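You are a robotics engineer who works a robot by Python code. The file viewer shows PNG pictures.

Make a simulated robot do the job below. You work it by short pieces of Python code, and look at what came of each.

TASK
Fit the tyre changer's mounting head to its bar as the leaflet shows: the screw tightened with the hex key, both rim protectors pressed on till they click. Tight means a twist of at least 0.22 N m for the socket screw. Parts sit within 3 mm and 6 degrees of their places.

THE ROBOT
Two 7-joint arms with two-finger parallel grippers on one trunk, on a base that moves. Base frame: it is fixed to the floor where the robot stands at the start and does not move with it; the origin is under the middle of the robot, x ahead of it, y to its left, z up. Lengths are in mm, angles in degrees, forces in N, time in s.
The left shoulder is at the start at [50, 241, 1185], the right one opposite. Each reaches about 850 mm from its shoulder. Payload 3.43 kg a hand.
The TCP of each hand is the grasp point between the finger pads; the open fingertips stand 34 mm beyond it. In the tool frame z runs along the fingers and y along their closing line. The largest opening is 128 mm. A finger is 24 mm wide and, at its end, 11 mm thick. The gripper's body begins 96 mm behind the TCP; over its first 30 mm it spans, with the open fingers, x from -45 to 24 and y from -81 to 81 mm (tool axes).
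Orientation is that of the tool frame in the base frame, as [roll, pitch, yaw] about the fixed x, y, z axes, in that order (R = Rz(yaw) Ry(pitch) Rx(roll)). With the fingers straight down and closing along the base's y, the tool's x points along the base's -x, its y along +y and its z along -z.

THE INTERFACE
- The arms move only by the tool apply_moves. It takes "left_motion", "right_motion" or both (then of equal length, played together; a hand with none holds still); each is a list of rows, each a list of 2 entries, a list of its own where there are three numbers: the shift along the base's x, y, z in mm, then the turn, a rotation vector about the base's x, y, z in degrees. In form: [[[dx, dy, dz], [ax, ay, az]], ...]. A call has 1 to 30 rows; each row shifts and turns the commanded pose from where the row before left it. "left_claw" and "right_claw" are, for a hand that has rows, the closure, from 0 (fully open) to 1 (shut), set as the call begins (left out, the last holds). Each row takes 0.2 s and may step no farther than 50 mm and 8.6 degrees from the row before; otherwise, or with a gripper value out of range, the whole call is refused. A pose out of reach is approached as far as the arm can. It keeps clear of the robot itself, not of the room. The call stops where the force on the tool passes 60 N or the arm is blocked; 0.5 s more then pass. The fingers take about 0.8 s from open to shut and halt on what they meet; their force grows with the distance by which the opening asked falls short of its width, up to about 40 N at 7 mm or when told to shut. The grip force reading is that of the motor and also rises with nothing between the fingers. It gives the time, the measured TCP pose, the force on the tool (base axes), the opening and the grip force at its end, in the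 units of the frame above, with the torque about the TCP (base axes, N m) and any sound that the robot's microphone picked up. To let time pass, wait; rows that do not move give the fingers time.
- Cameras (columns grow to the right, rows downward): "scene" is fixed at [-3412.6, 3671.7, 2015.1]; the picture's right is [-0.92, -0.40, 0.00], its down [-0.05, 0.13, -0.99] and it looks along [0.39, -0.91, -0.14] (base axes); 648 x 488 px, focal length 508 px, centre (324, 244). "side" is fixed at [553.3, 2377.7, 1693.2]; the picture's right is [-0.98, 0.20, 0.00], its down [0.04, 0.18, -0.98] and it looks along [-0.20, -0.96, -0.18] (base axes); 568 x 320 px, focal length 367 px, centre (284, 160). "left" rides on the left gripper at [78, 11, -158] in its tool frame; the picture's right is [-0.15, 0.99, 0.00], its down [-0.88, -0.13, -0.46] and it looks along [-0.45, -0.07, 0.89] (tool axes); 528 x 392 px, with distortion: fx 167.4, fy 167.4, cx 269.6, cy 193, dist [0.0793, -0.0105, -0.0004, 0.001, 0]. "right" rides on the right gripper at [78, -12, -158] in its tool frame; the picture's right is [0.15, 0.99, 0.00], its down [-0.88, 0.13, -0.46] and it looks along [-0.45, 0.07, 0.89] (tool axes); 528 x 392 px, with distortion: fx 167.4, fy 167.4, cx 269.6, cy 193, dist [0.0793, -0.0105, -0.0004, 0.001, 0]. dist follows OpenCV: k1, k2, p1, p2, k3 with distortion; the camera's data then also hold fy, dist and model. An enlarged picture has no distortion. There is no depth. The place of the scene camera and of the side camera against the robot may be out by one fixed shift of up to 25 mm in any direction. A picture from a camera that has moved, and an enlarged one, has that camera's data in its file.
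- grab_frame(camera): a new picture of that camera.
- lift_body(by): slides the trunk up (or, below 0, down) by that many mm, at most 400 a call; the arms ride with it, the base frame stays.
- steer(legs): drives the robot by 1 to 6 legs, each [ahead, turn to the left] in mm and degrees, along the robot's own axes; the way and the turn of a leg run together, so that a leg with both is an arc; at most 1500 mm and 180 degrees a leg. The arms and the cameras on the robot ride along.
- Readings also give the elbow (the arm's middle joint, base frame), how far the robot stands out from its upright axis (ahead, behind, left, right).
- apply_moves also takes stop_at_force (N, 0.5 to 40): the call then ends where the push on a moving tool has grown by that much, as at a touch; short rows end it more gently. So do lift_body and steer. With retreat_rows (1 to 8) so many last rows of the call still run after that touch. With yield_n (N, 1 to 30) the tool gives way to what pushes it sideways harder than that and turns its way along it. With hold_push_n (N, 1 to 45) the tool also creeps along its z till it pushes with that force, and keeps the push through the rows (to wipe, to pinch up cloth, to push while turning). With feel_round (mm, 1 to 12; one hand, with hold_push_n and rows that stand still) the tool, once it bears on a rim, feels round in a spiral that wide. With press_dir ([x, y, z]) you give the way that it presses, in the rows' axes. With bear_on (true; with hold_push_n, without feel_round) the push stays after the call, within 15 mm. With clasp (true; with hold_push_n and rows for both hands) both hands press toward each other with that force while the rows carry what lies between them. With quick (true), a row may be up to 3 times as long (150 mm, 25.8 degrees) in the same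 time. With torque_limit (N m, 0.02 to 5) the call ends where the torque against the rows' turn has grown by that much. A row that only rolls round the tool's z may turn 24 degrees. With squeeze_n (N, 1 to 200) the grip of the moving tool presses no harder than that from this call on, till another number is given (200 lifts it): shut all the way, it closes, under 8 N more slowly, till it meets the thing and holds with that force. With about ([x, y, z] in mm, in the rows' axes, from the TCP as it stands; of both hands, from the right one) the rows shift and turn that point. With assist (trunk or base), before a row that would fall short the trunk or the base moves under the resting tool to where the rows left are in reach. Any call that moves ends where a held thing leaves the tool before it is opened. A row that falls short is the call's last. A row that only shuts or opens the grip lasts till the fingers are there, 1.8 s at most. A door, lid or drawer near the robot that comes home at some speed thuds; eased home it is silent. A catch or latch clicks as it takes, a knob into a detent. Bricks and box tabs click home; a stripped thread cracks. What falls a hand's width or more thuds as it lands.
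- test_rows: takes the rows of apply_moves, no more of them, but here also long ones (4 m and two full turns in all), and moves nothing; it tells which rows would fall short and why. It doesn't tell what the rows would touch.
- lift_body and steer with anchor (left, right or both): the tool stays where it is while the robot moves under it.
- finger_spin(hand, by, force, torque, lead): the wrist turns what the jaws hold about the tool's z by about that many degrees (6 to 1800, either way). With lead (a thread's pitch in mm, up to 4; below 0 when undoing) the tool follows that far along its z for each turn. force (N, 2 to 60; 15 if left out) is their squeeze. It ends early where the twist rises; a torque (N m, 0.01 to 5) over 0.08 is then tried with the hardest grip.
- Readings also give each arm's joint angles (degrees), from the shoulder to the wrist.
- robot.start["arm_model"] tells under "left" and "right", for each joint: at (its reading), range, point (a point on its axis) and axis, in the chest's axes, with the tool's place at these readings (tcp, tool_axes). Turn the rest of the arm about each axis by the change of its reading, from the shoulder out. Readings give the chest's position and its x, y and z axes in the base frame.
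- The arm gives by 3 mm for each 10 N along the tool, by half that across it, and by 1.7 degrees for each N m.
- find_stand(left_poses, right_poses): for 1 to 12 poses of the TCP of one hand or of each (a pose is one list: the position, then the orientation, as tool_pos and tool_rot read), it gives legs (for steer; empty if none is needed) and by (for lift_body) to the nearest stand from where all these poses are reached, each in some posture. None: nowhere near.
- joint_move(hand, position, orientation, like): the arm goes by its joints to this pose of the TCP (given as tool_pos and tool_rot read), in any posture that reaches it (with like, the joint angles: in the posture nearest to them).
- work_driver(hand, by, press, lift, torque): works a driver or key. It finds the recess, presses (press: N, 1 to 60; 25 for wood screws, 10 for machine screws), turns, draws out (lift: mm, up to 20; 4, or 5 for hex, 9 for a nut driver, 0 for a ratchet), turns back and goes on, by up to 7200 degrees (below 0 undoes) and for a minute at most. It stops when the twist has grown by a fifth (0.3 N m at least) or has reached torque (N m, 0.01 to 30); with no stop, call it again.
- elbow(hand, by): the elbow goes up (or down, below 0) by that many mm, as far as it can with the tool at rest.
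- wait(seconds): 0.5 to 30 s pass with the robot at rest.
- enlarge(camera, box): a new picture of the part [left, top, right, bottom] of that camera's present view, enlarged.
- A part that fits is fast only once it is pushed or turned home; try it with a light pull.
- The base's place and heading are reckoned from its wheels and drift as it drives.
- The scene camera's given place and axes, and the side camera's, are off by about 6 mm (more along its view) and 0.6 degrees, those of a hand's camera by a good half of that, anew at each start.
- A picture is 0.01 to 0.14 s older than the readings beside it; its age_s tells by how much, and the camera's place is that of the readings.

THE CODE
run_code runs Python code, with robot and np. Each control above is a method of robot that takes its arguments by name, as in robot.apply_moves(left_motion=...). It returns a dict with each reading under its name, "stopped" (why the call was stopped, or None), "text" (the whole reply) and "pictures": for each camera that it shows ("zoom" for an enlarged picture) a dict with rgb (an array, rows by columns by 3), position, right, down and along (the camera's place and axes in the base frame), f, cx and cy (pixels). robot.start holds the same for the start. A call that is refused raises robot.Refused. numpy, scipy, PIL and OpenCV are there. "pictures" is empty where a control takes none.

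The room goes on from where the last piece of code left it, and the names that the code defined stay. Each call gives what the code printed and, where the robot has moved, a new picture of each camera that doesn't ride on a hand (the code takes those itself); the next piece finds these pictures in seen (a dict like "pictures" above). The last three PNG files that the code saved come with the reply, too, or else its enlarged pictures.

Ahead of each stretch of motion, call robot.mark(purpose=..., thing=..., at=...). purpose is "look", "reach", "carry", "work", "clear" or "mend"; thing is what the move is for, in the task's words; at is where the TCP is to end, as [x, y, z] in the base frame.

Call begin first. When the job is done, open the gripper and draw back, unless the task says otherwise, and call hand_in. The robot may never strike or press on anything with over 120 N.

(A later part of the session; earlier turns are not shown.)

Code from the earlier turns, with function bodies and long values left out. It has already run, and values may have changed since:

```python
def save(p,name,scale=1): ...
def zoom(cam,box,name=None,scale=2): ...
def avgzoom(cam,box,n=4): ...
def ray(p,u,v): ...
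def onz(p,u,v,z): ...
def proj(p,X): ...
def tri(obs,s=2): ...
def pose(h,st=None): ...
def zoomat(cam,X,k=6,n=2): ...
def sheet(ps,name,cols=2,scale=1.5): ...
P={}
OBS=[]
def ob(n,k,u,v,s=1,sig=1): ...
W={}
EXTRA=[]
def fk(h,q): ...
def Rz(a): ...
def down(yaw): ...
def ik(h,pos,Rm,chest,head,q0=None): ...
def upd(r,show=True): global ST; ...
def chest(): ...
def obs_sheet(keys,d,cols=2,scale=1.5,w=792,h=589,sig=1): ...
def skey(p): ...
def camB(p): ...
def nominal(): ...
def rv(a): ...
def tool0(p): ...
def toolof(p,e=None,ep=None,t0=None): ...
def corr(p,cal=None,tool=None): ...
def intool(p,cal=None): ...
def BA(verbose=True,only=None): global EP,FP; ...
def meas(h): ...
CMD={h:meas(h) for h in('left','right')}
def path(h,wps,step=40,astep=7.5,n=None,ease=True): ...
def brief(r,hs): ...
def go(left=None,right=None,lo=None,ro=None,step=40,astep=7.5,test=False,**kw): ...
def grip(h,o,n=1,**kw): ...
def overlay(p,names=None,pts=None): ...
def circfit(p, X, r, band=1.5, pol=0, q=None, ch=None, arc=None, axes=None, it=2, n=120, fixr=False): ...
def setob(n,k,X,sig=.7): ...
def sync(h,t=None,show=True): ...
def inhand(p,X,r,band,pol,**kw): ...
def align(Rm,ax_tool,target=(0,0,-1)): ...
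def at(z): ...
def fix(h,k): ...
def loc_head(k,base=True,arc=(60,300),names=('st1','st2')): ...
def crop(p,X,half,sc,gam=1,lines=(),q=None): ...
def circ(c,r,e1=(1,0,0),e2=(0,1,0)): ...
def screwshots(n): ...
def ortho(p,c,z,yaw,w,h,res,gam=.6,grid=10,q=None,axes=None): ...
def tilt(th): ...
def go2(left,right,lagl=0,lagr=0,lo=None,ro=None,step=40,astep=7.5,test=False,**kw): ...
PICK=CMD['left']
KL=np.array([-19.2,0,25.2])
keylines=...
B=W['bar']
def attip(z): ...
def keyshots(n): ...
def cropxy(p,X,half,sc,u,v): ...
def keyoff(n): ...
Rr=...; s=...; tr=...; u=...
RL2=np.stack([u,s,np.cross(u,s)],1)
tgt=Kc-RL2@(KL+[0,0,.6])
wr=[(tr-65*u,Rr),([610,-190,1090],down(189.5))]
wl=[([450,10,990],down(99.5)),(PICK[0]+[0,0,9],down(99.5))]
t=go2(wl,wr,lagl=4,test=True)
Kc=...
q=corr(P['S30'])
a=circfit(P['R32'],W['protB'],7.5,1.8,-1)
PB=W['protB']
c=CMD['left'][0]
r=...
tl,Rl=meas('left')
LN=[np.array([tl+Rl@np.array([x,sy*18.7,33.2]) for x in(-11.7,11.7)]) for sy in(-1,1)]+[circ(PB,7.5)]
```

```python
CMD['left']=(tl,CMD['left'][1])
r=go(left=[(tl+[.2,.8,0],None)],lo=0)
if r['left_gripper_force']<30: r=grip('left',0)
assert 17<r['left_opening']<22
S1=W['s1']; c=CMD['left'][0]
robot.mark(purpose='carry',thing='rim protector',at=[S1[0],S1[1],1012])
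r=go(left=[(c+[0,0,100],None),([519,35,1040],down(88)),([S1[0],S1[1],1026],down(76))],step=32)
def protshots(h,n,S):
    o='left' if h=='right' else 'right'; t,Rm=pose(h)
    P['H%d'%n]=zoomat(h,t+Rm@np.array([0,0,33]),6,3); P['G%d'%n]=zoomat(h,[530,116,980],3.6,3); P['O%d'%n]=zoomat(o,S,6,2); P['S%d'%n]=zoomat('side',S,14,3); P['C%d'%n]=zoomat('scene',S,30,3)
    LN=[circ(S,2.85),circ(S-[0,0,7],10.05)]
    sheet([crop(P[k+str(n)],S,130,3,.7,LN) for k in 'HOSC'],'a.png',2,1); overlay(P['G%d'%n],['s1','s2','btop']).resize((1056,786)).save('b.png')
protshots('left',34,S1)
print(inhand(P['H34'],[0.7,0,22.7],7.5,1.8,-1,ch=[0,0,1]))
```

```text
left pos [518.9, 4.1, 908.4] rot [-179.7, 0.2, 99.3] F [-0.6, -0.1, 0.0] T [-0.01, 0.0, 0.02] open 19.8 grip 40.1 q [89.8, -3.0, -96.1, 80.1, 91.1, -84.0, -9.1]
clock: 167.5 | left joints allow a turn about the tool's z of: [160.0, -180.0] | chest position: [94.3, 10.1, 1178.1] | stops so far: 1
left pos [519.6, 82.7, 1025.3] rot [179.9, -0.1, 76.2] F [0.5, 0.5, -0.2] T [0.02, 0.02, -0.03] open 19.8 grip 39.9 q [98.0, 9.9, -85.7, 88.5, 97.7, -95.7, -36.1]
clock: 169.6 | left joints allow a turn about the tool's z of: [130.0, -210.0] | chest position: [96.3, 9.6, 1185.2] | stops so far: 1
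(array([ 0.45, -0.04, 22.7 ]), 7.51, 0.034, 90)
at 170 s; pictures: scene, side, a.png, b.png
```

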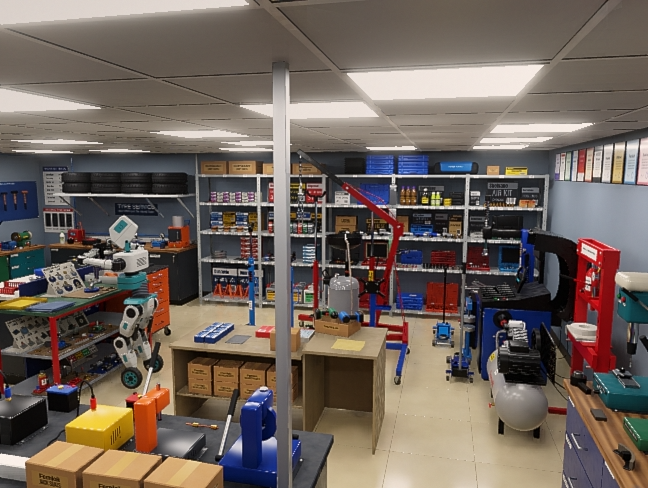

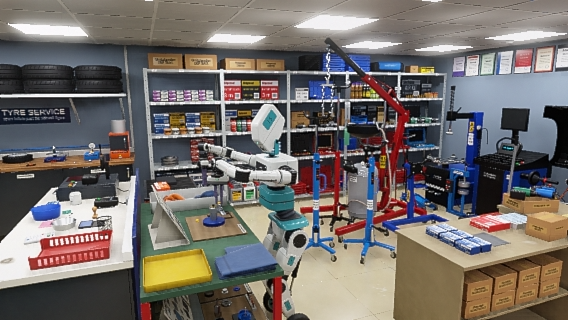

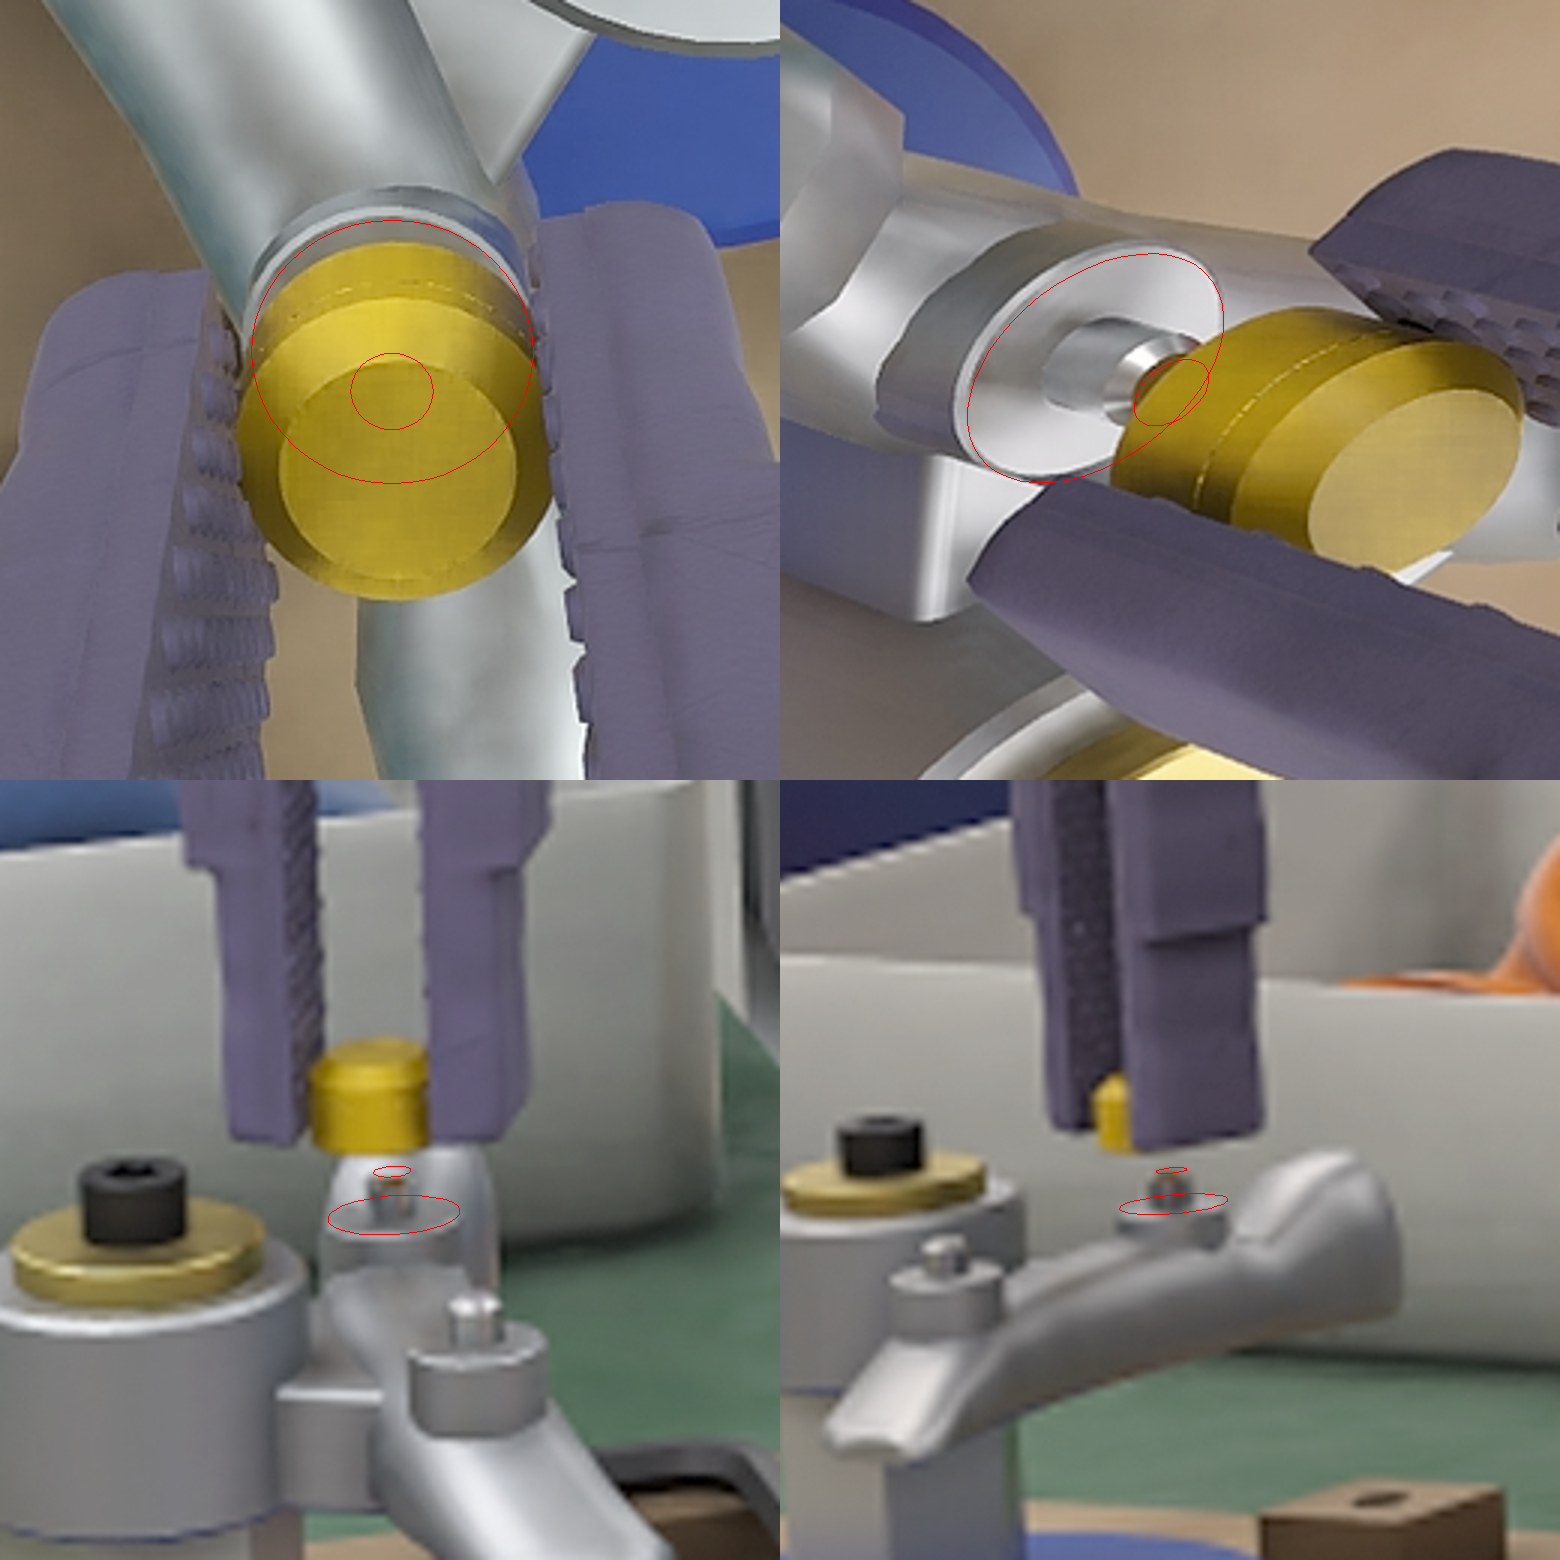

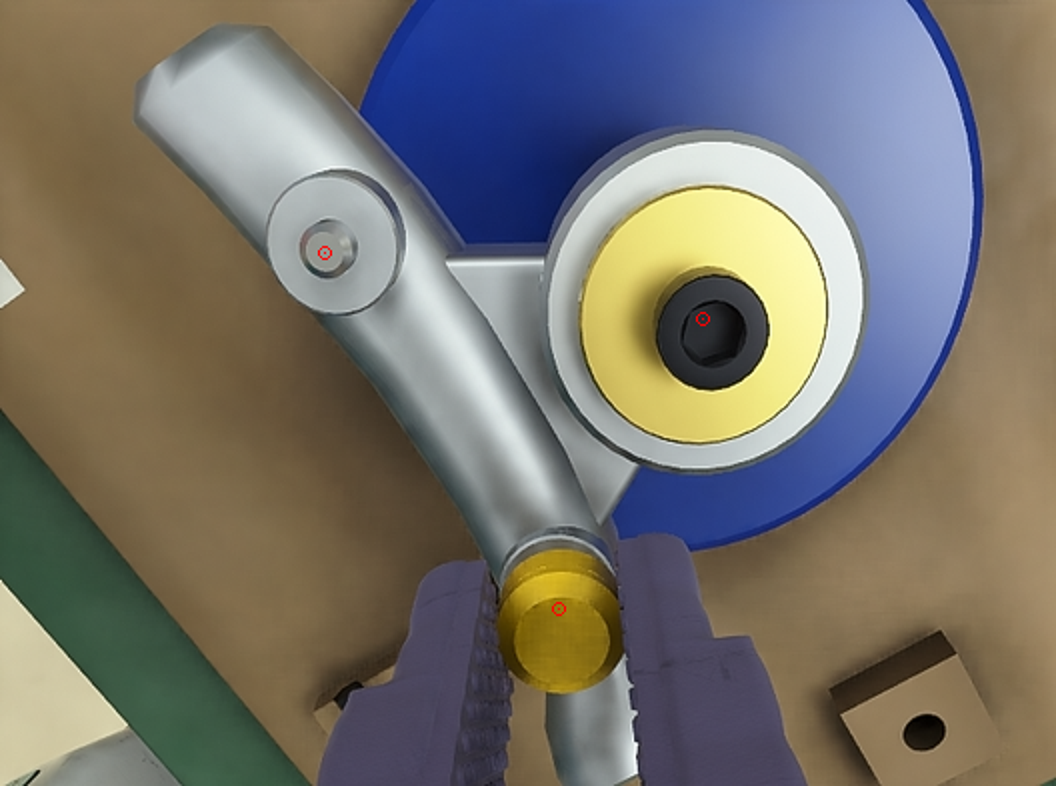

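```python
W['p1']=W['s1']-[0,0,7]; W['p2']=W['s2']-[0,0,7]
EXTRA.append(lambda w:list((w['s1']-w['p1']-[0,0,7])/[.1,.1,.3])+list((w['s2']-w['p2']-[0,0,7])/[.1,.1,.3]))
for n,k,r_,kw in(('p2','G34',10.05,{}),('btop','G34',24.5,{}),('base','G34',67.1,dict(arc=(-60,120))),('p1','O34',10.05,{}),('p1','R25g',10.05,{}),('p2','R25g',10.05,{})):
    a=circfit(P[k],W[n],r_,1.6,-1,fixr=True,**kw); print(n,k,a); setob(n,k,a[0])
PT=np.array([.45,-.04,22.7]); t,Rm=toolof(P['H34'])
BA(only=('bar','s1','s2','p1','p2','btop'))
t,Rm=toolof(P['H34']); top=t+Rm@PT; print('top by left',top,'off',top-W['s1'])
a=circfit(P['O34'],top,7.5,1.5,-1,ch=[0,0,1]); print('top by right',a)
LN=[circ(W['s1'],2.85),circ(W['p1'],10.05),circ(top,7.5),circ(top-[0,0,2.6],10.1),circ(top-[0,0,13.8],10.1)]
sheet([crop(P[k+'34'],W['s1'],130,3,.7,LN) for k in 'HOSC'],'a.png',2,1)
```

```text
p2 G34 (array([509.24, 147.33, 976.69]), 10.05, 0.091, 102)
btop G34 (array([559.2 , 116.49, 981.86]), 24.5, 0.13, 120)
base G34 (array([558.47, 116.53, 897.47]), 67.1, 0.028, 55)
p1 O34 (array([519.26,  79.41, 976.36]), 10.05, 0.061, 58)
p1 R25g (array([519.65,  80.35, 976.36]), 10.05, 0.073, 120)
p2 R25g (array([509.21, 146.84, 976.69]), 10.05, 0.081, 117)
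  big protA L25 [-0.2   2.36]
  big boss z2 [-0.08  2.4 ]
left [ 0.31 -1.2   4.96  0.1  -0.04  0.23] [0.26 0.38 0.63 0.07 0.06 0.05]
right [-1.07 -1.25  0.19 -0.03  0.05  0.11] [0.24 0.38 0.61 0.06 0.06 0.05]
FP [11.68  0.64 33.45] EP [-1.13  0.16 -0.23] cost 86.3 nobs 148
bar [558.94 116.06 980.34] [0.21 0.18 0.65]
btop [558.9  115.9  981.74] [0.21 0.19 0.66]
p1 [519.63  80.27 976.15] [0.22 0.22 0.72]
p2 [509.15 146.82 976.68] [0.21 0.21 0.67]
s1 [519.64  80.26 983.21] [0.22 0.22 0.68]
s2 [509.16 146.83 983.65] [0.21 0.22 0.62]
top by left [ 520.9    82.11 1003.2 ] off [ 1.26  1.86 19.98]
top by right (array([ 521.11,   82.5 , 1003.2 ]), 7.44, 0.049, 70)
at 170 s; pictures: a.png
```

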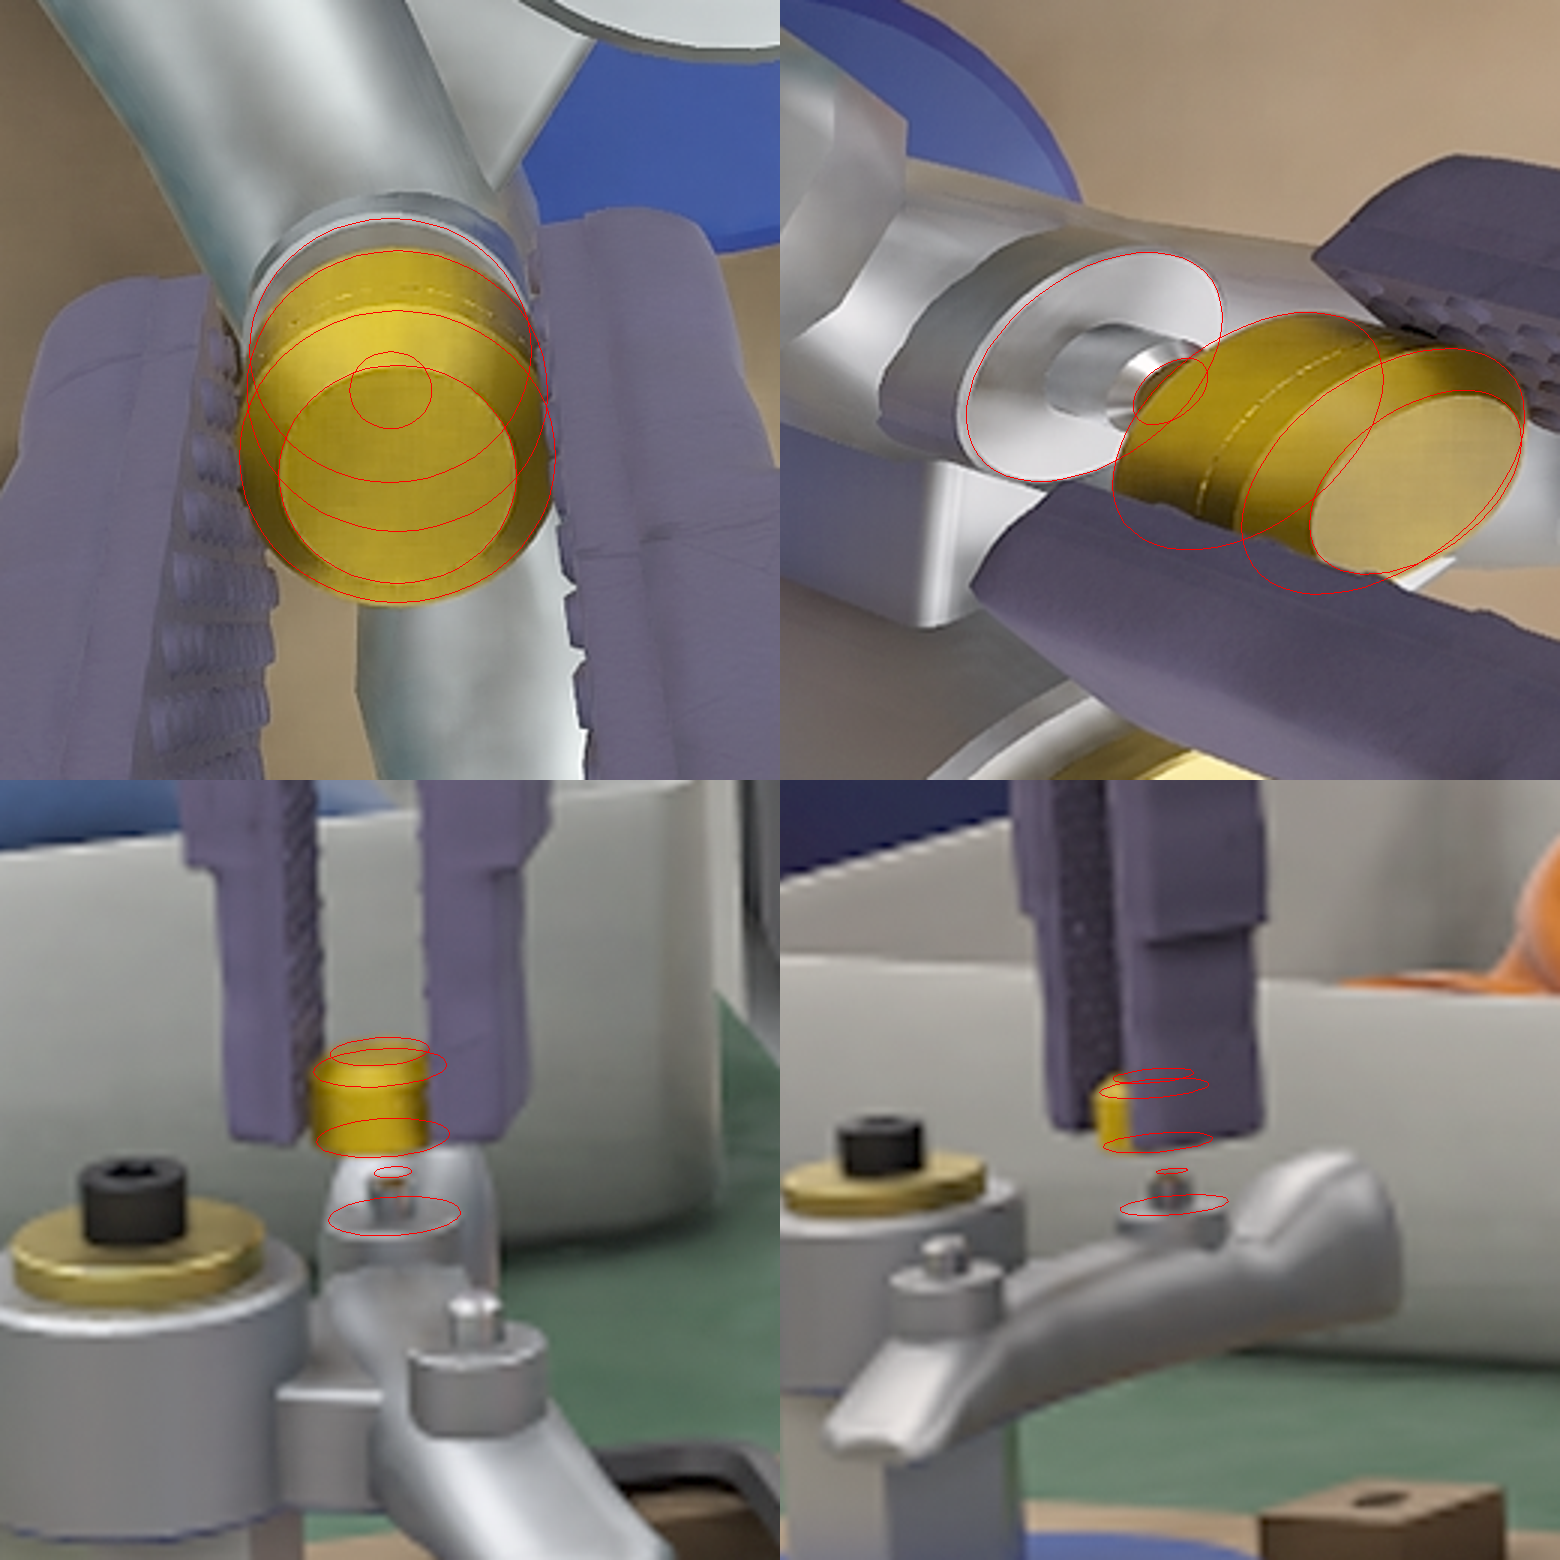

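```python
CMD['left']=(t,CMD['left'][1])
r=go(left=[(t+[-1.3,-1.9,-4.6],None)],step=2.5)
def protoff(h,n,S,PT,pk):
    protshots(h,n,S); k='G%d'%n; t,Rm=toolof(P[k]); q=corr(P[k]); obs=[]
    for nm,r_,kw in((pk,10.05,{}),('btop',24.5,{}),('base',67.1,dict(arc=(-60,120) if h=='left' else (30,330),n=200))):
        a=circfit(P[k],W[nm],r_,1.6,-1,fixr=True,**kw); print(nm,a[0]-W[nm],a[2:]); setob(nm,k,a[0])
    BA(False); t,Rm=toolof(P[k]); a=inhand(P['H%d'%n],PT,7.5,1,-1,ch=[0,0,1]); top=t+Rm@a[0]; print('inhand',a,'top',top,'off',top-S); return top-S
off=protoff('left',35,W['s1'],PT,'p2')
```

```text
left pos [518.6, 81.2, 1022.2] rot [179.9, -0.1, 76.3] F [0.0, 0.0, -0.1] T [-0.02, 0.0, 0.01] open 19.8 grip 40.1 q [97.6, 10.0, -86.0, 89.1, 97.3, -95.4, -35.4]
clock: 170.5 | left joints allow a turn about the tool's z of: [130.0, -210.0] | chest position: [96.3, 9.8, 1185.2] | stops so far: 1
p2 [ 0.64 -0.09  0.  ] (0.046, 105)
btop [ 1.01 -0.11  0.  ] (0.041, 120)
base [ 0.68 -0.14  0.  ] (0.036, 91)
inhand (array([ 0.29, -0.07, 22.7 ]), 7.49, 0.029, 79) top [518.72  80.99 999.38] off [-0.91  0.73 16.17]
at 171 s; pictures: scene, side, a.png, b.png
```

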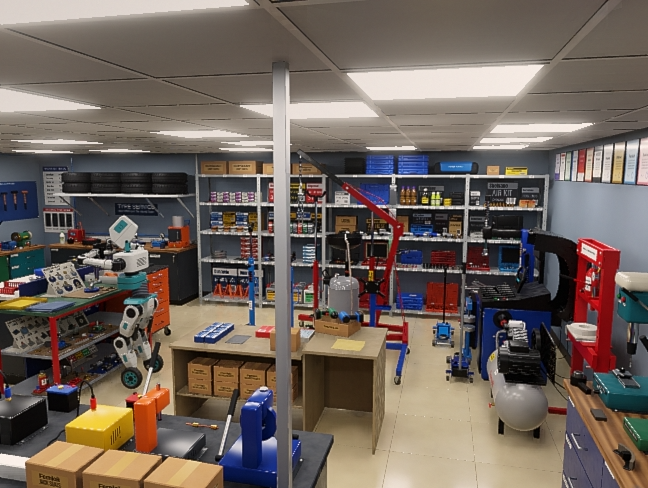

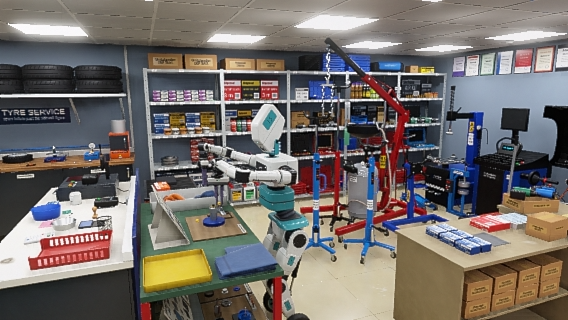

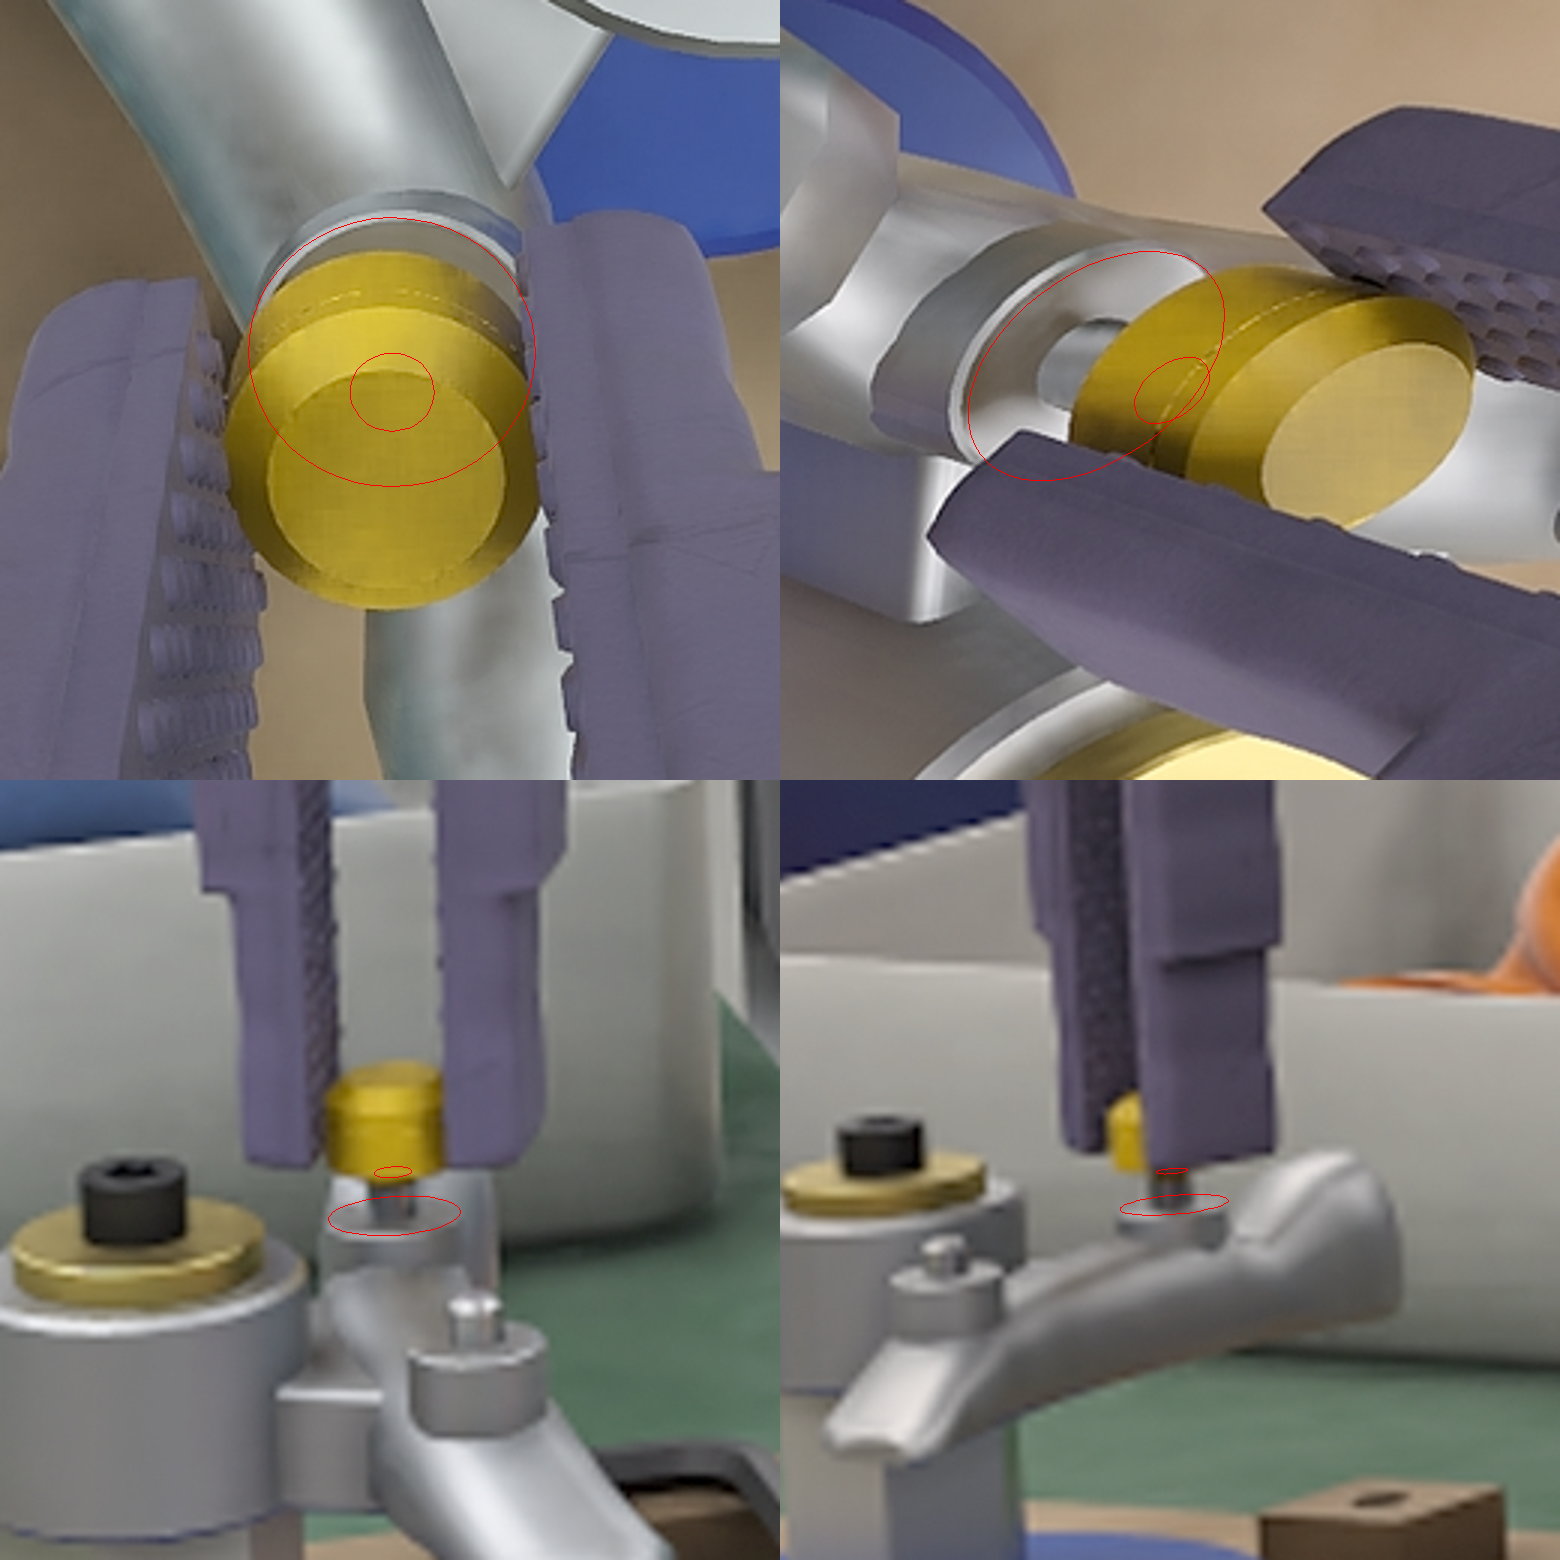

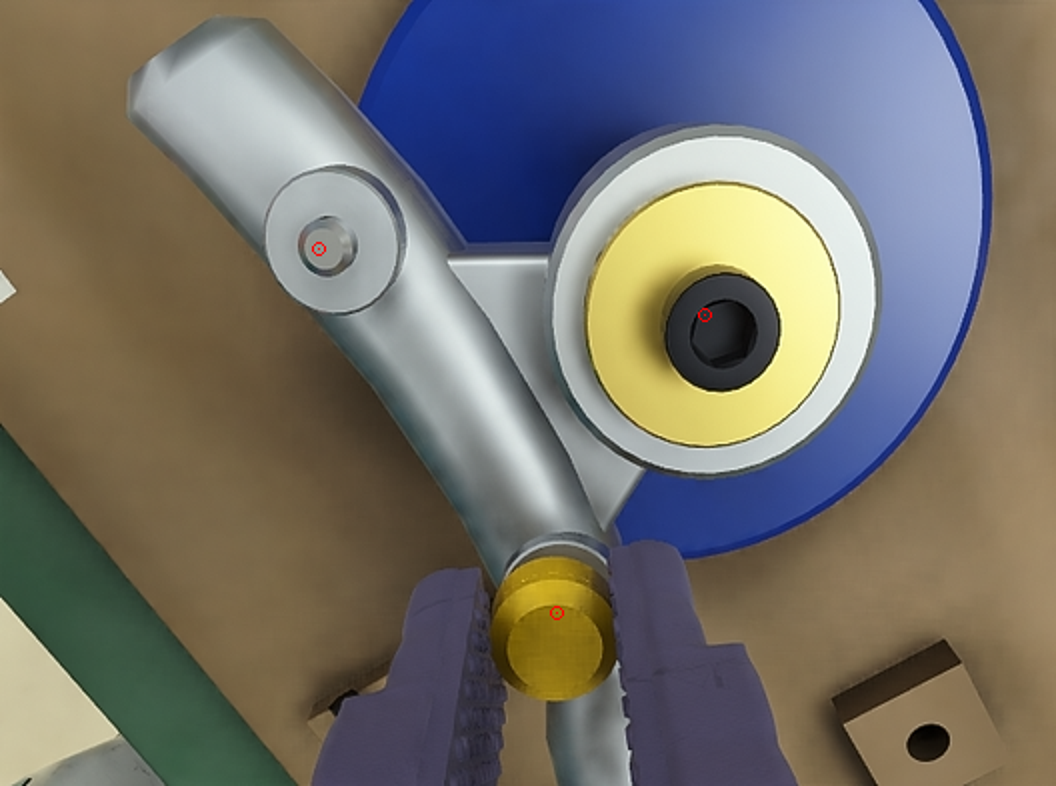

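```python
robot.mark(purpose='work',thing='rim protector',at=[W['s1'][0],W['s1'][1],1012.6])
c=CMD['left'][0]
r=go(left=[(c+[.6,-.6,-2],None),(c+[.6,-.6,-12],None)],step=1.5,stop_at_force=8)
off=protoff('left',36,W['s1'],PT,'p2')
```

```text
left pos [518.0, 80.8, 1012.6] rot [179.8, -0.1, 76.3] F [0.4, 0.3, 7.4] T [0.02, 0.01, 0.03] open 19.8 grip 40.2 q [97.0, 9.9, -87.3, 89.3, 96.7, -93.9, -35.4]
clock: 172.8 | left joints allow a turn about the tool's z of: [130.0, -210.0] | chest position: [95.5, 10.2, 1186.4] | heard: snap | stops so far: 1
p2 [0.01 0.12 0.  ] (0.118, 102)
btop [-0.03  0.22  0.  ] (0.145, 120)
base [-0.37  0.22  0.  ] (0.039, 87)
inhand (array([ 0.29, -0.06, 22.7 ]), 7.5, 0.027, 78) top [519.37  80.1  990.05] off [-0.29 -0.14  6.86]
at 173 s; pictures: scene, side, a.png, b.png
```

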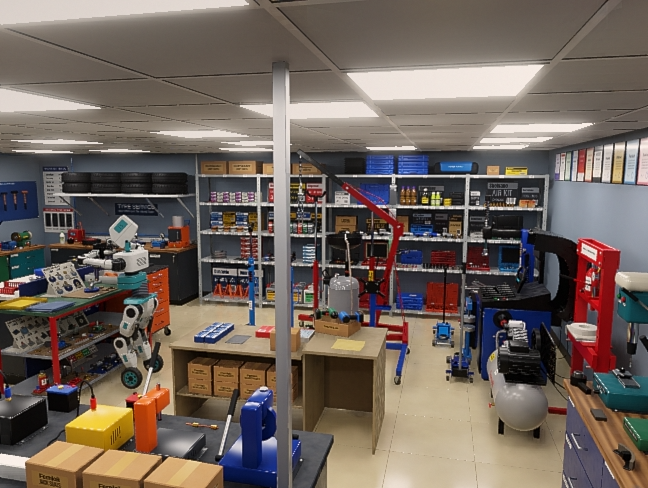

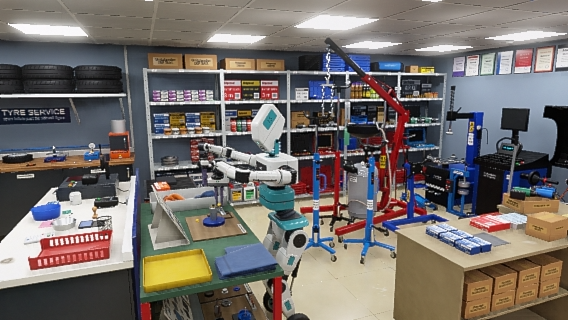

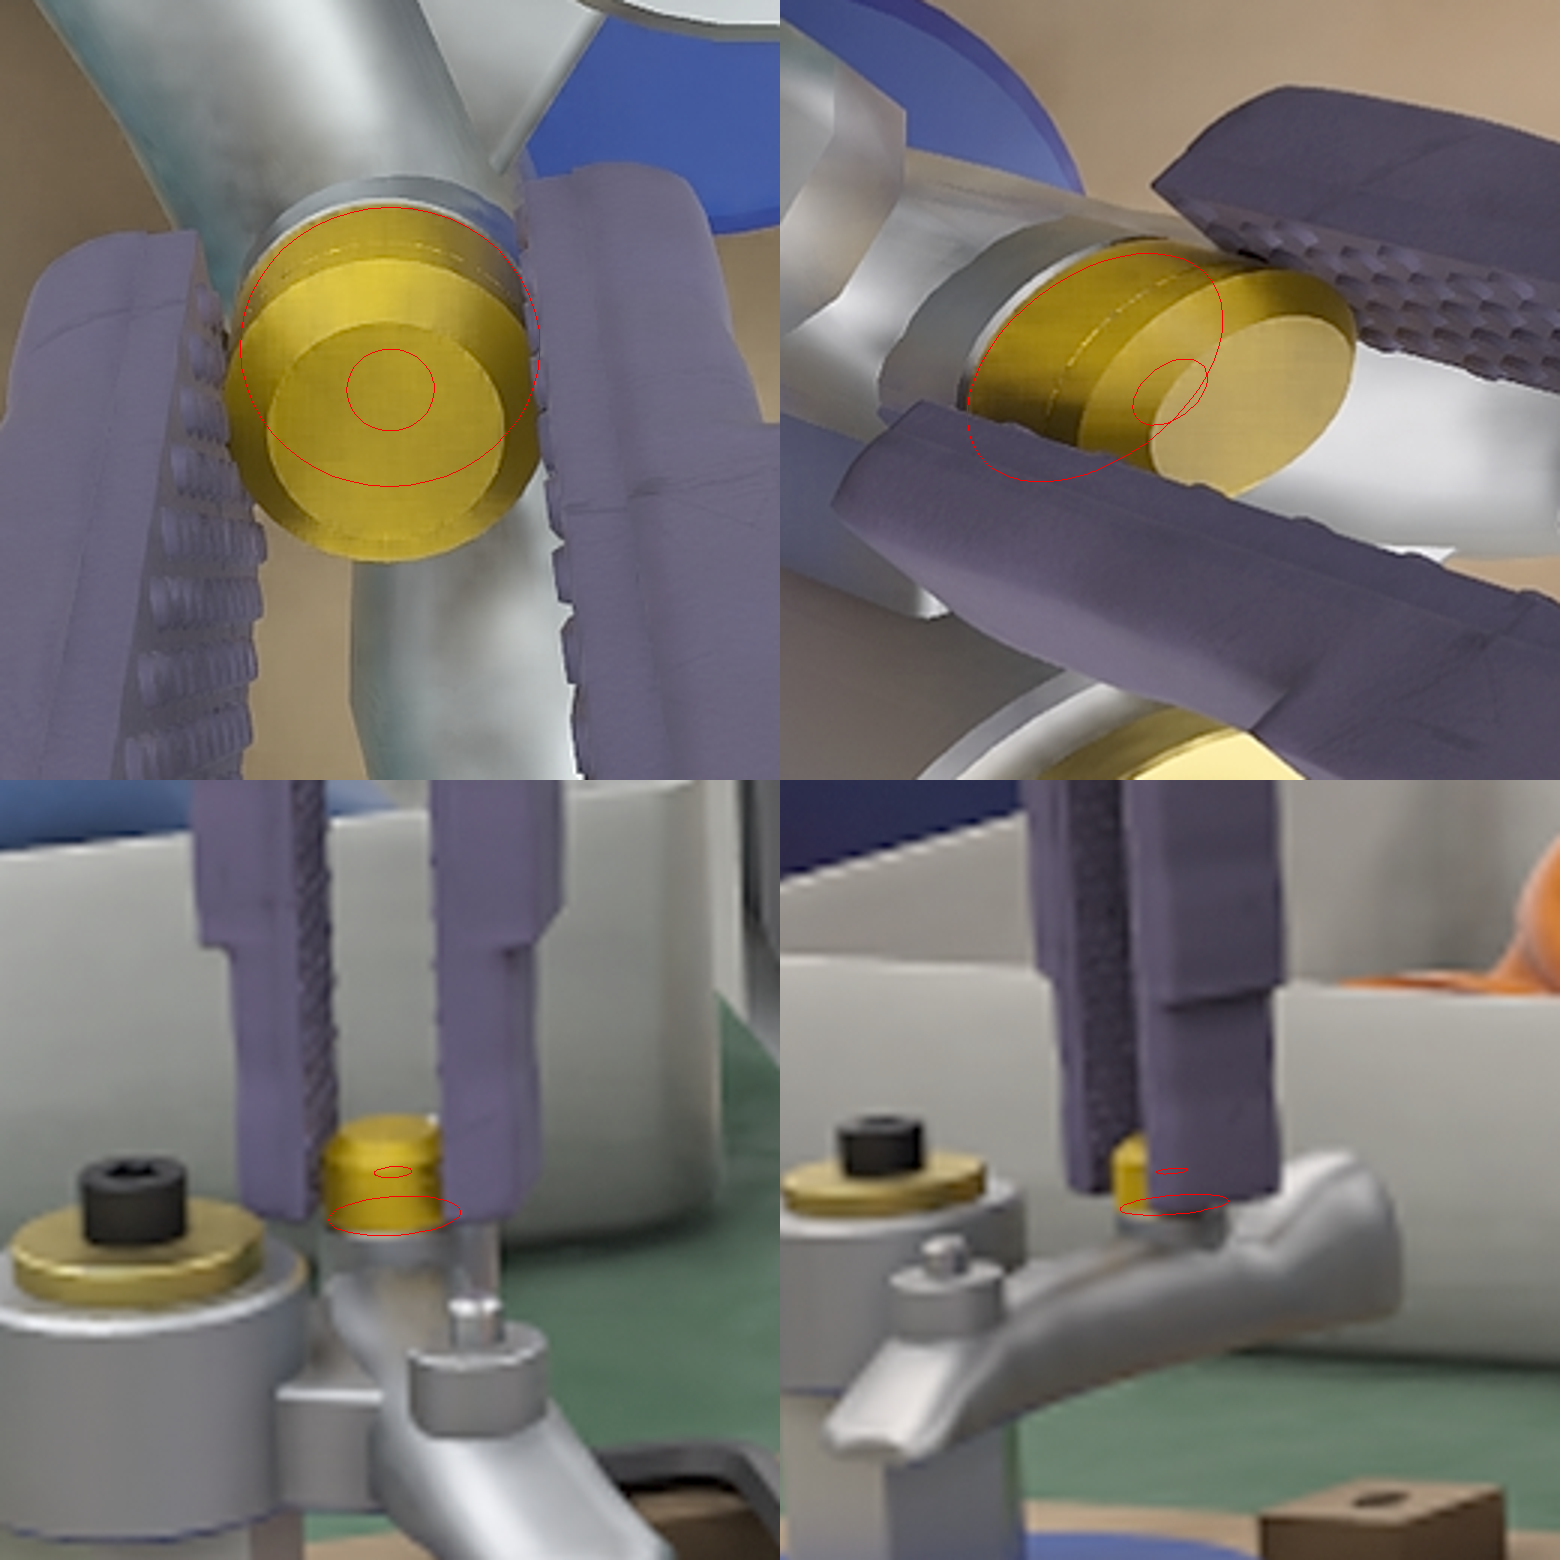

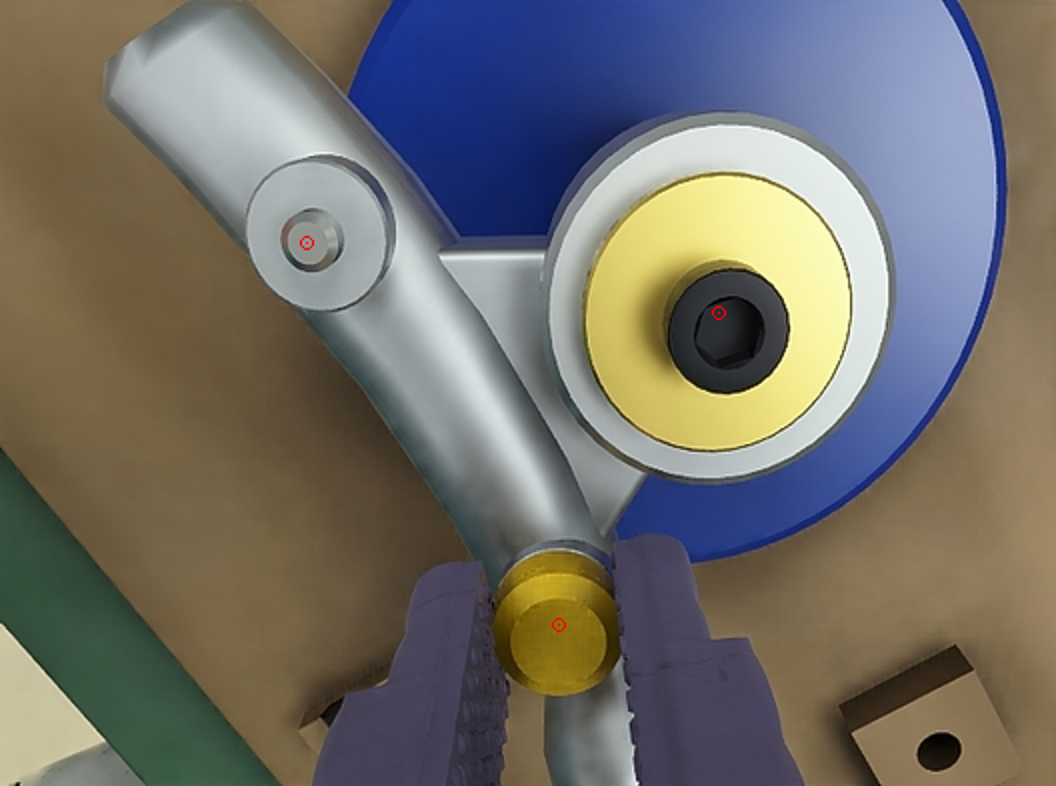

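```python
c=CMD['left'][0]
r=go(left=[(c+[0,0,-1.7],None)],step=2)
r=go(left=[(c+[0,0,3.5],None)],step=2.5)
r=upd(robot.wait(seconds=0.5),False); brief(r,['left'])
off=protoff('left',37,W['s1'],PT,'p2')
```

```text
left pos [517.9, 80.8, 1012.6] rot [179.7, 0.0, 76.4] F [-0.5, 1.0, 10.3] T [-0.01, 0.05, 0.01] open 19.8 grip 39.9 q [97.0, 9.9, -87.3, 89.4, 96.6, -93.9, -35.3]
clock: 173.1 | left joints allow a turn about the tool's z of: [130.0, -210.0] | chest position: [95.2, 10.2, 1186.3] | stops so far: 1
left pos [518.0, 80.8, 1012.5] rot [180.0, -0.1, 76.3] F [0.7, 0.1, 1.6] T [-0.01, -0.01, -0.01] open 19.8 grip 40.4 q [97.0, 9.9, -87.2, 89.3, 96.7, -94.0, -35.4]
clock: 174.0 | left joints allow a turn about the tool's z of: [130.0, -210.0] | chest position: [95.8, 10.2, 1186.1] | stops so far: 1
left pos [518.0, 80.8, 1012.5] rot [180.0, -0.1, 76.3] F [1.0, -0.1, 2.5] T [-0.01, 0.01, 0.0] open 19.8 grip 39.9 q [97.0, 9.9, -87.2, 89.3, 96.7, -94.0, -35.4]
clock: 174.5 | chest position: [95.8, 10.2, 1186.2] | stops so far: 1
p2 [-0.08  0.12  0.  ] (0.088, 100)
btop [-0.1   0.19  0.  ] (0.154, 118)
base [-0.5   0.27  0.  ] (0.04, 87)
inhand (array([ 0.29, -0.06, 22.7 ]), 7.52, 0.04, 84) top [519.39  80.13 989.95] off [-0.27 -0.11  6.79]
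at 175 s; pictures: scene, side, a.png, b.png
```

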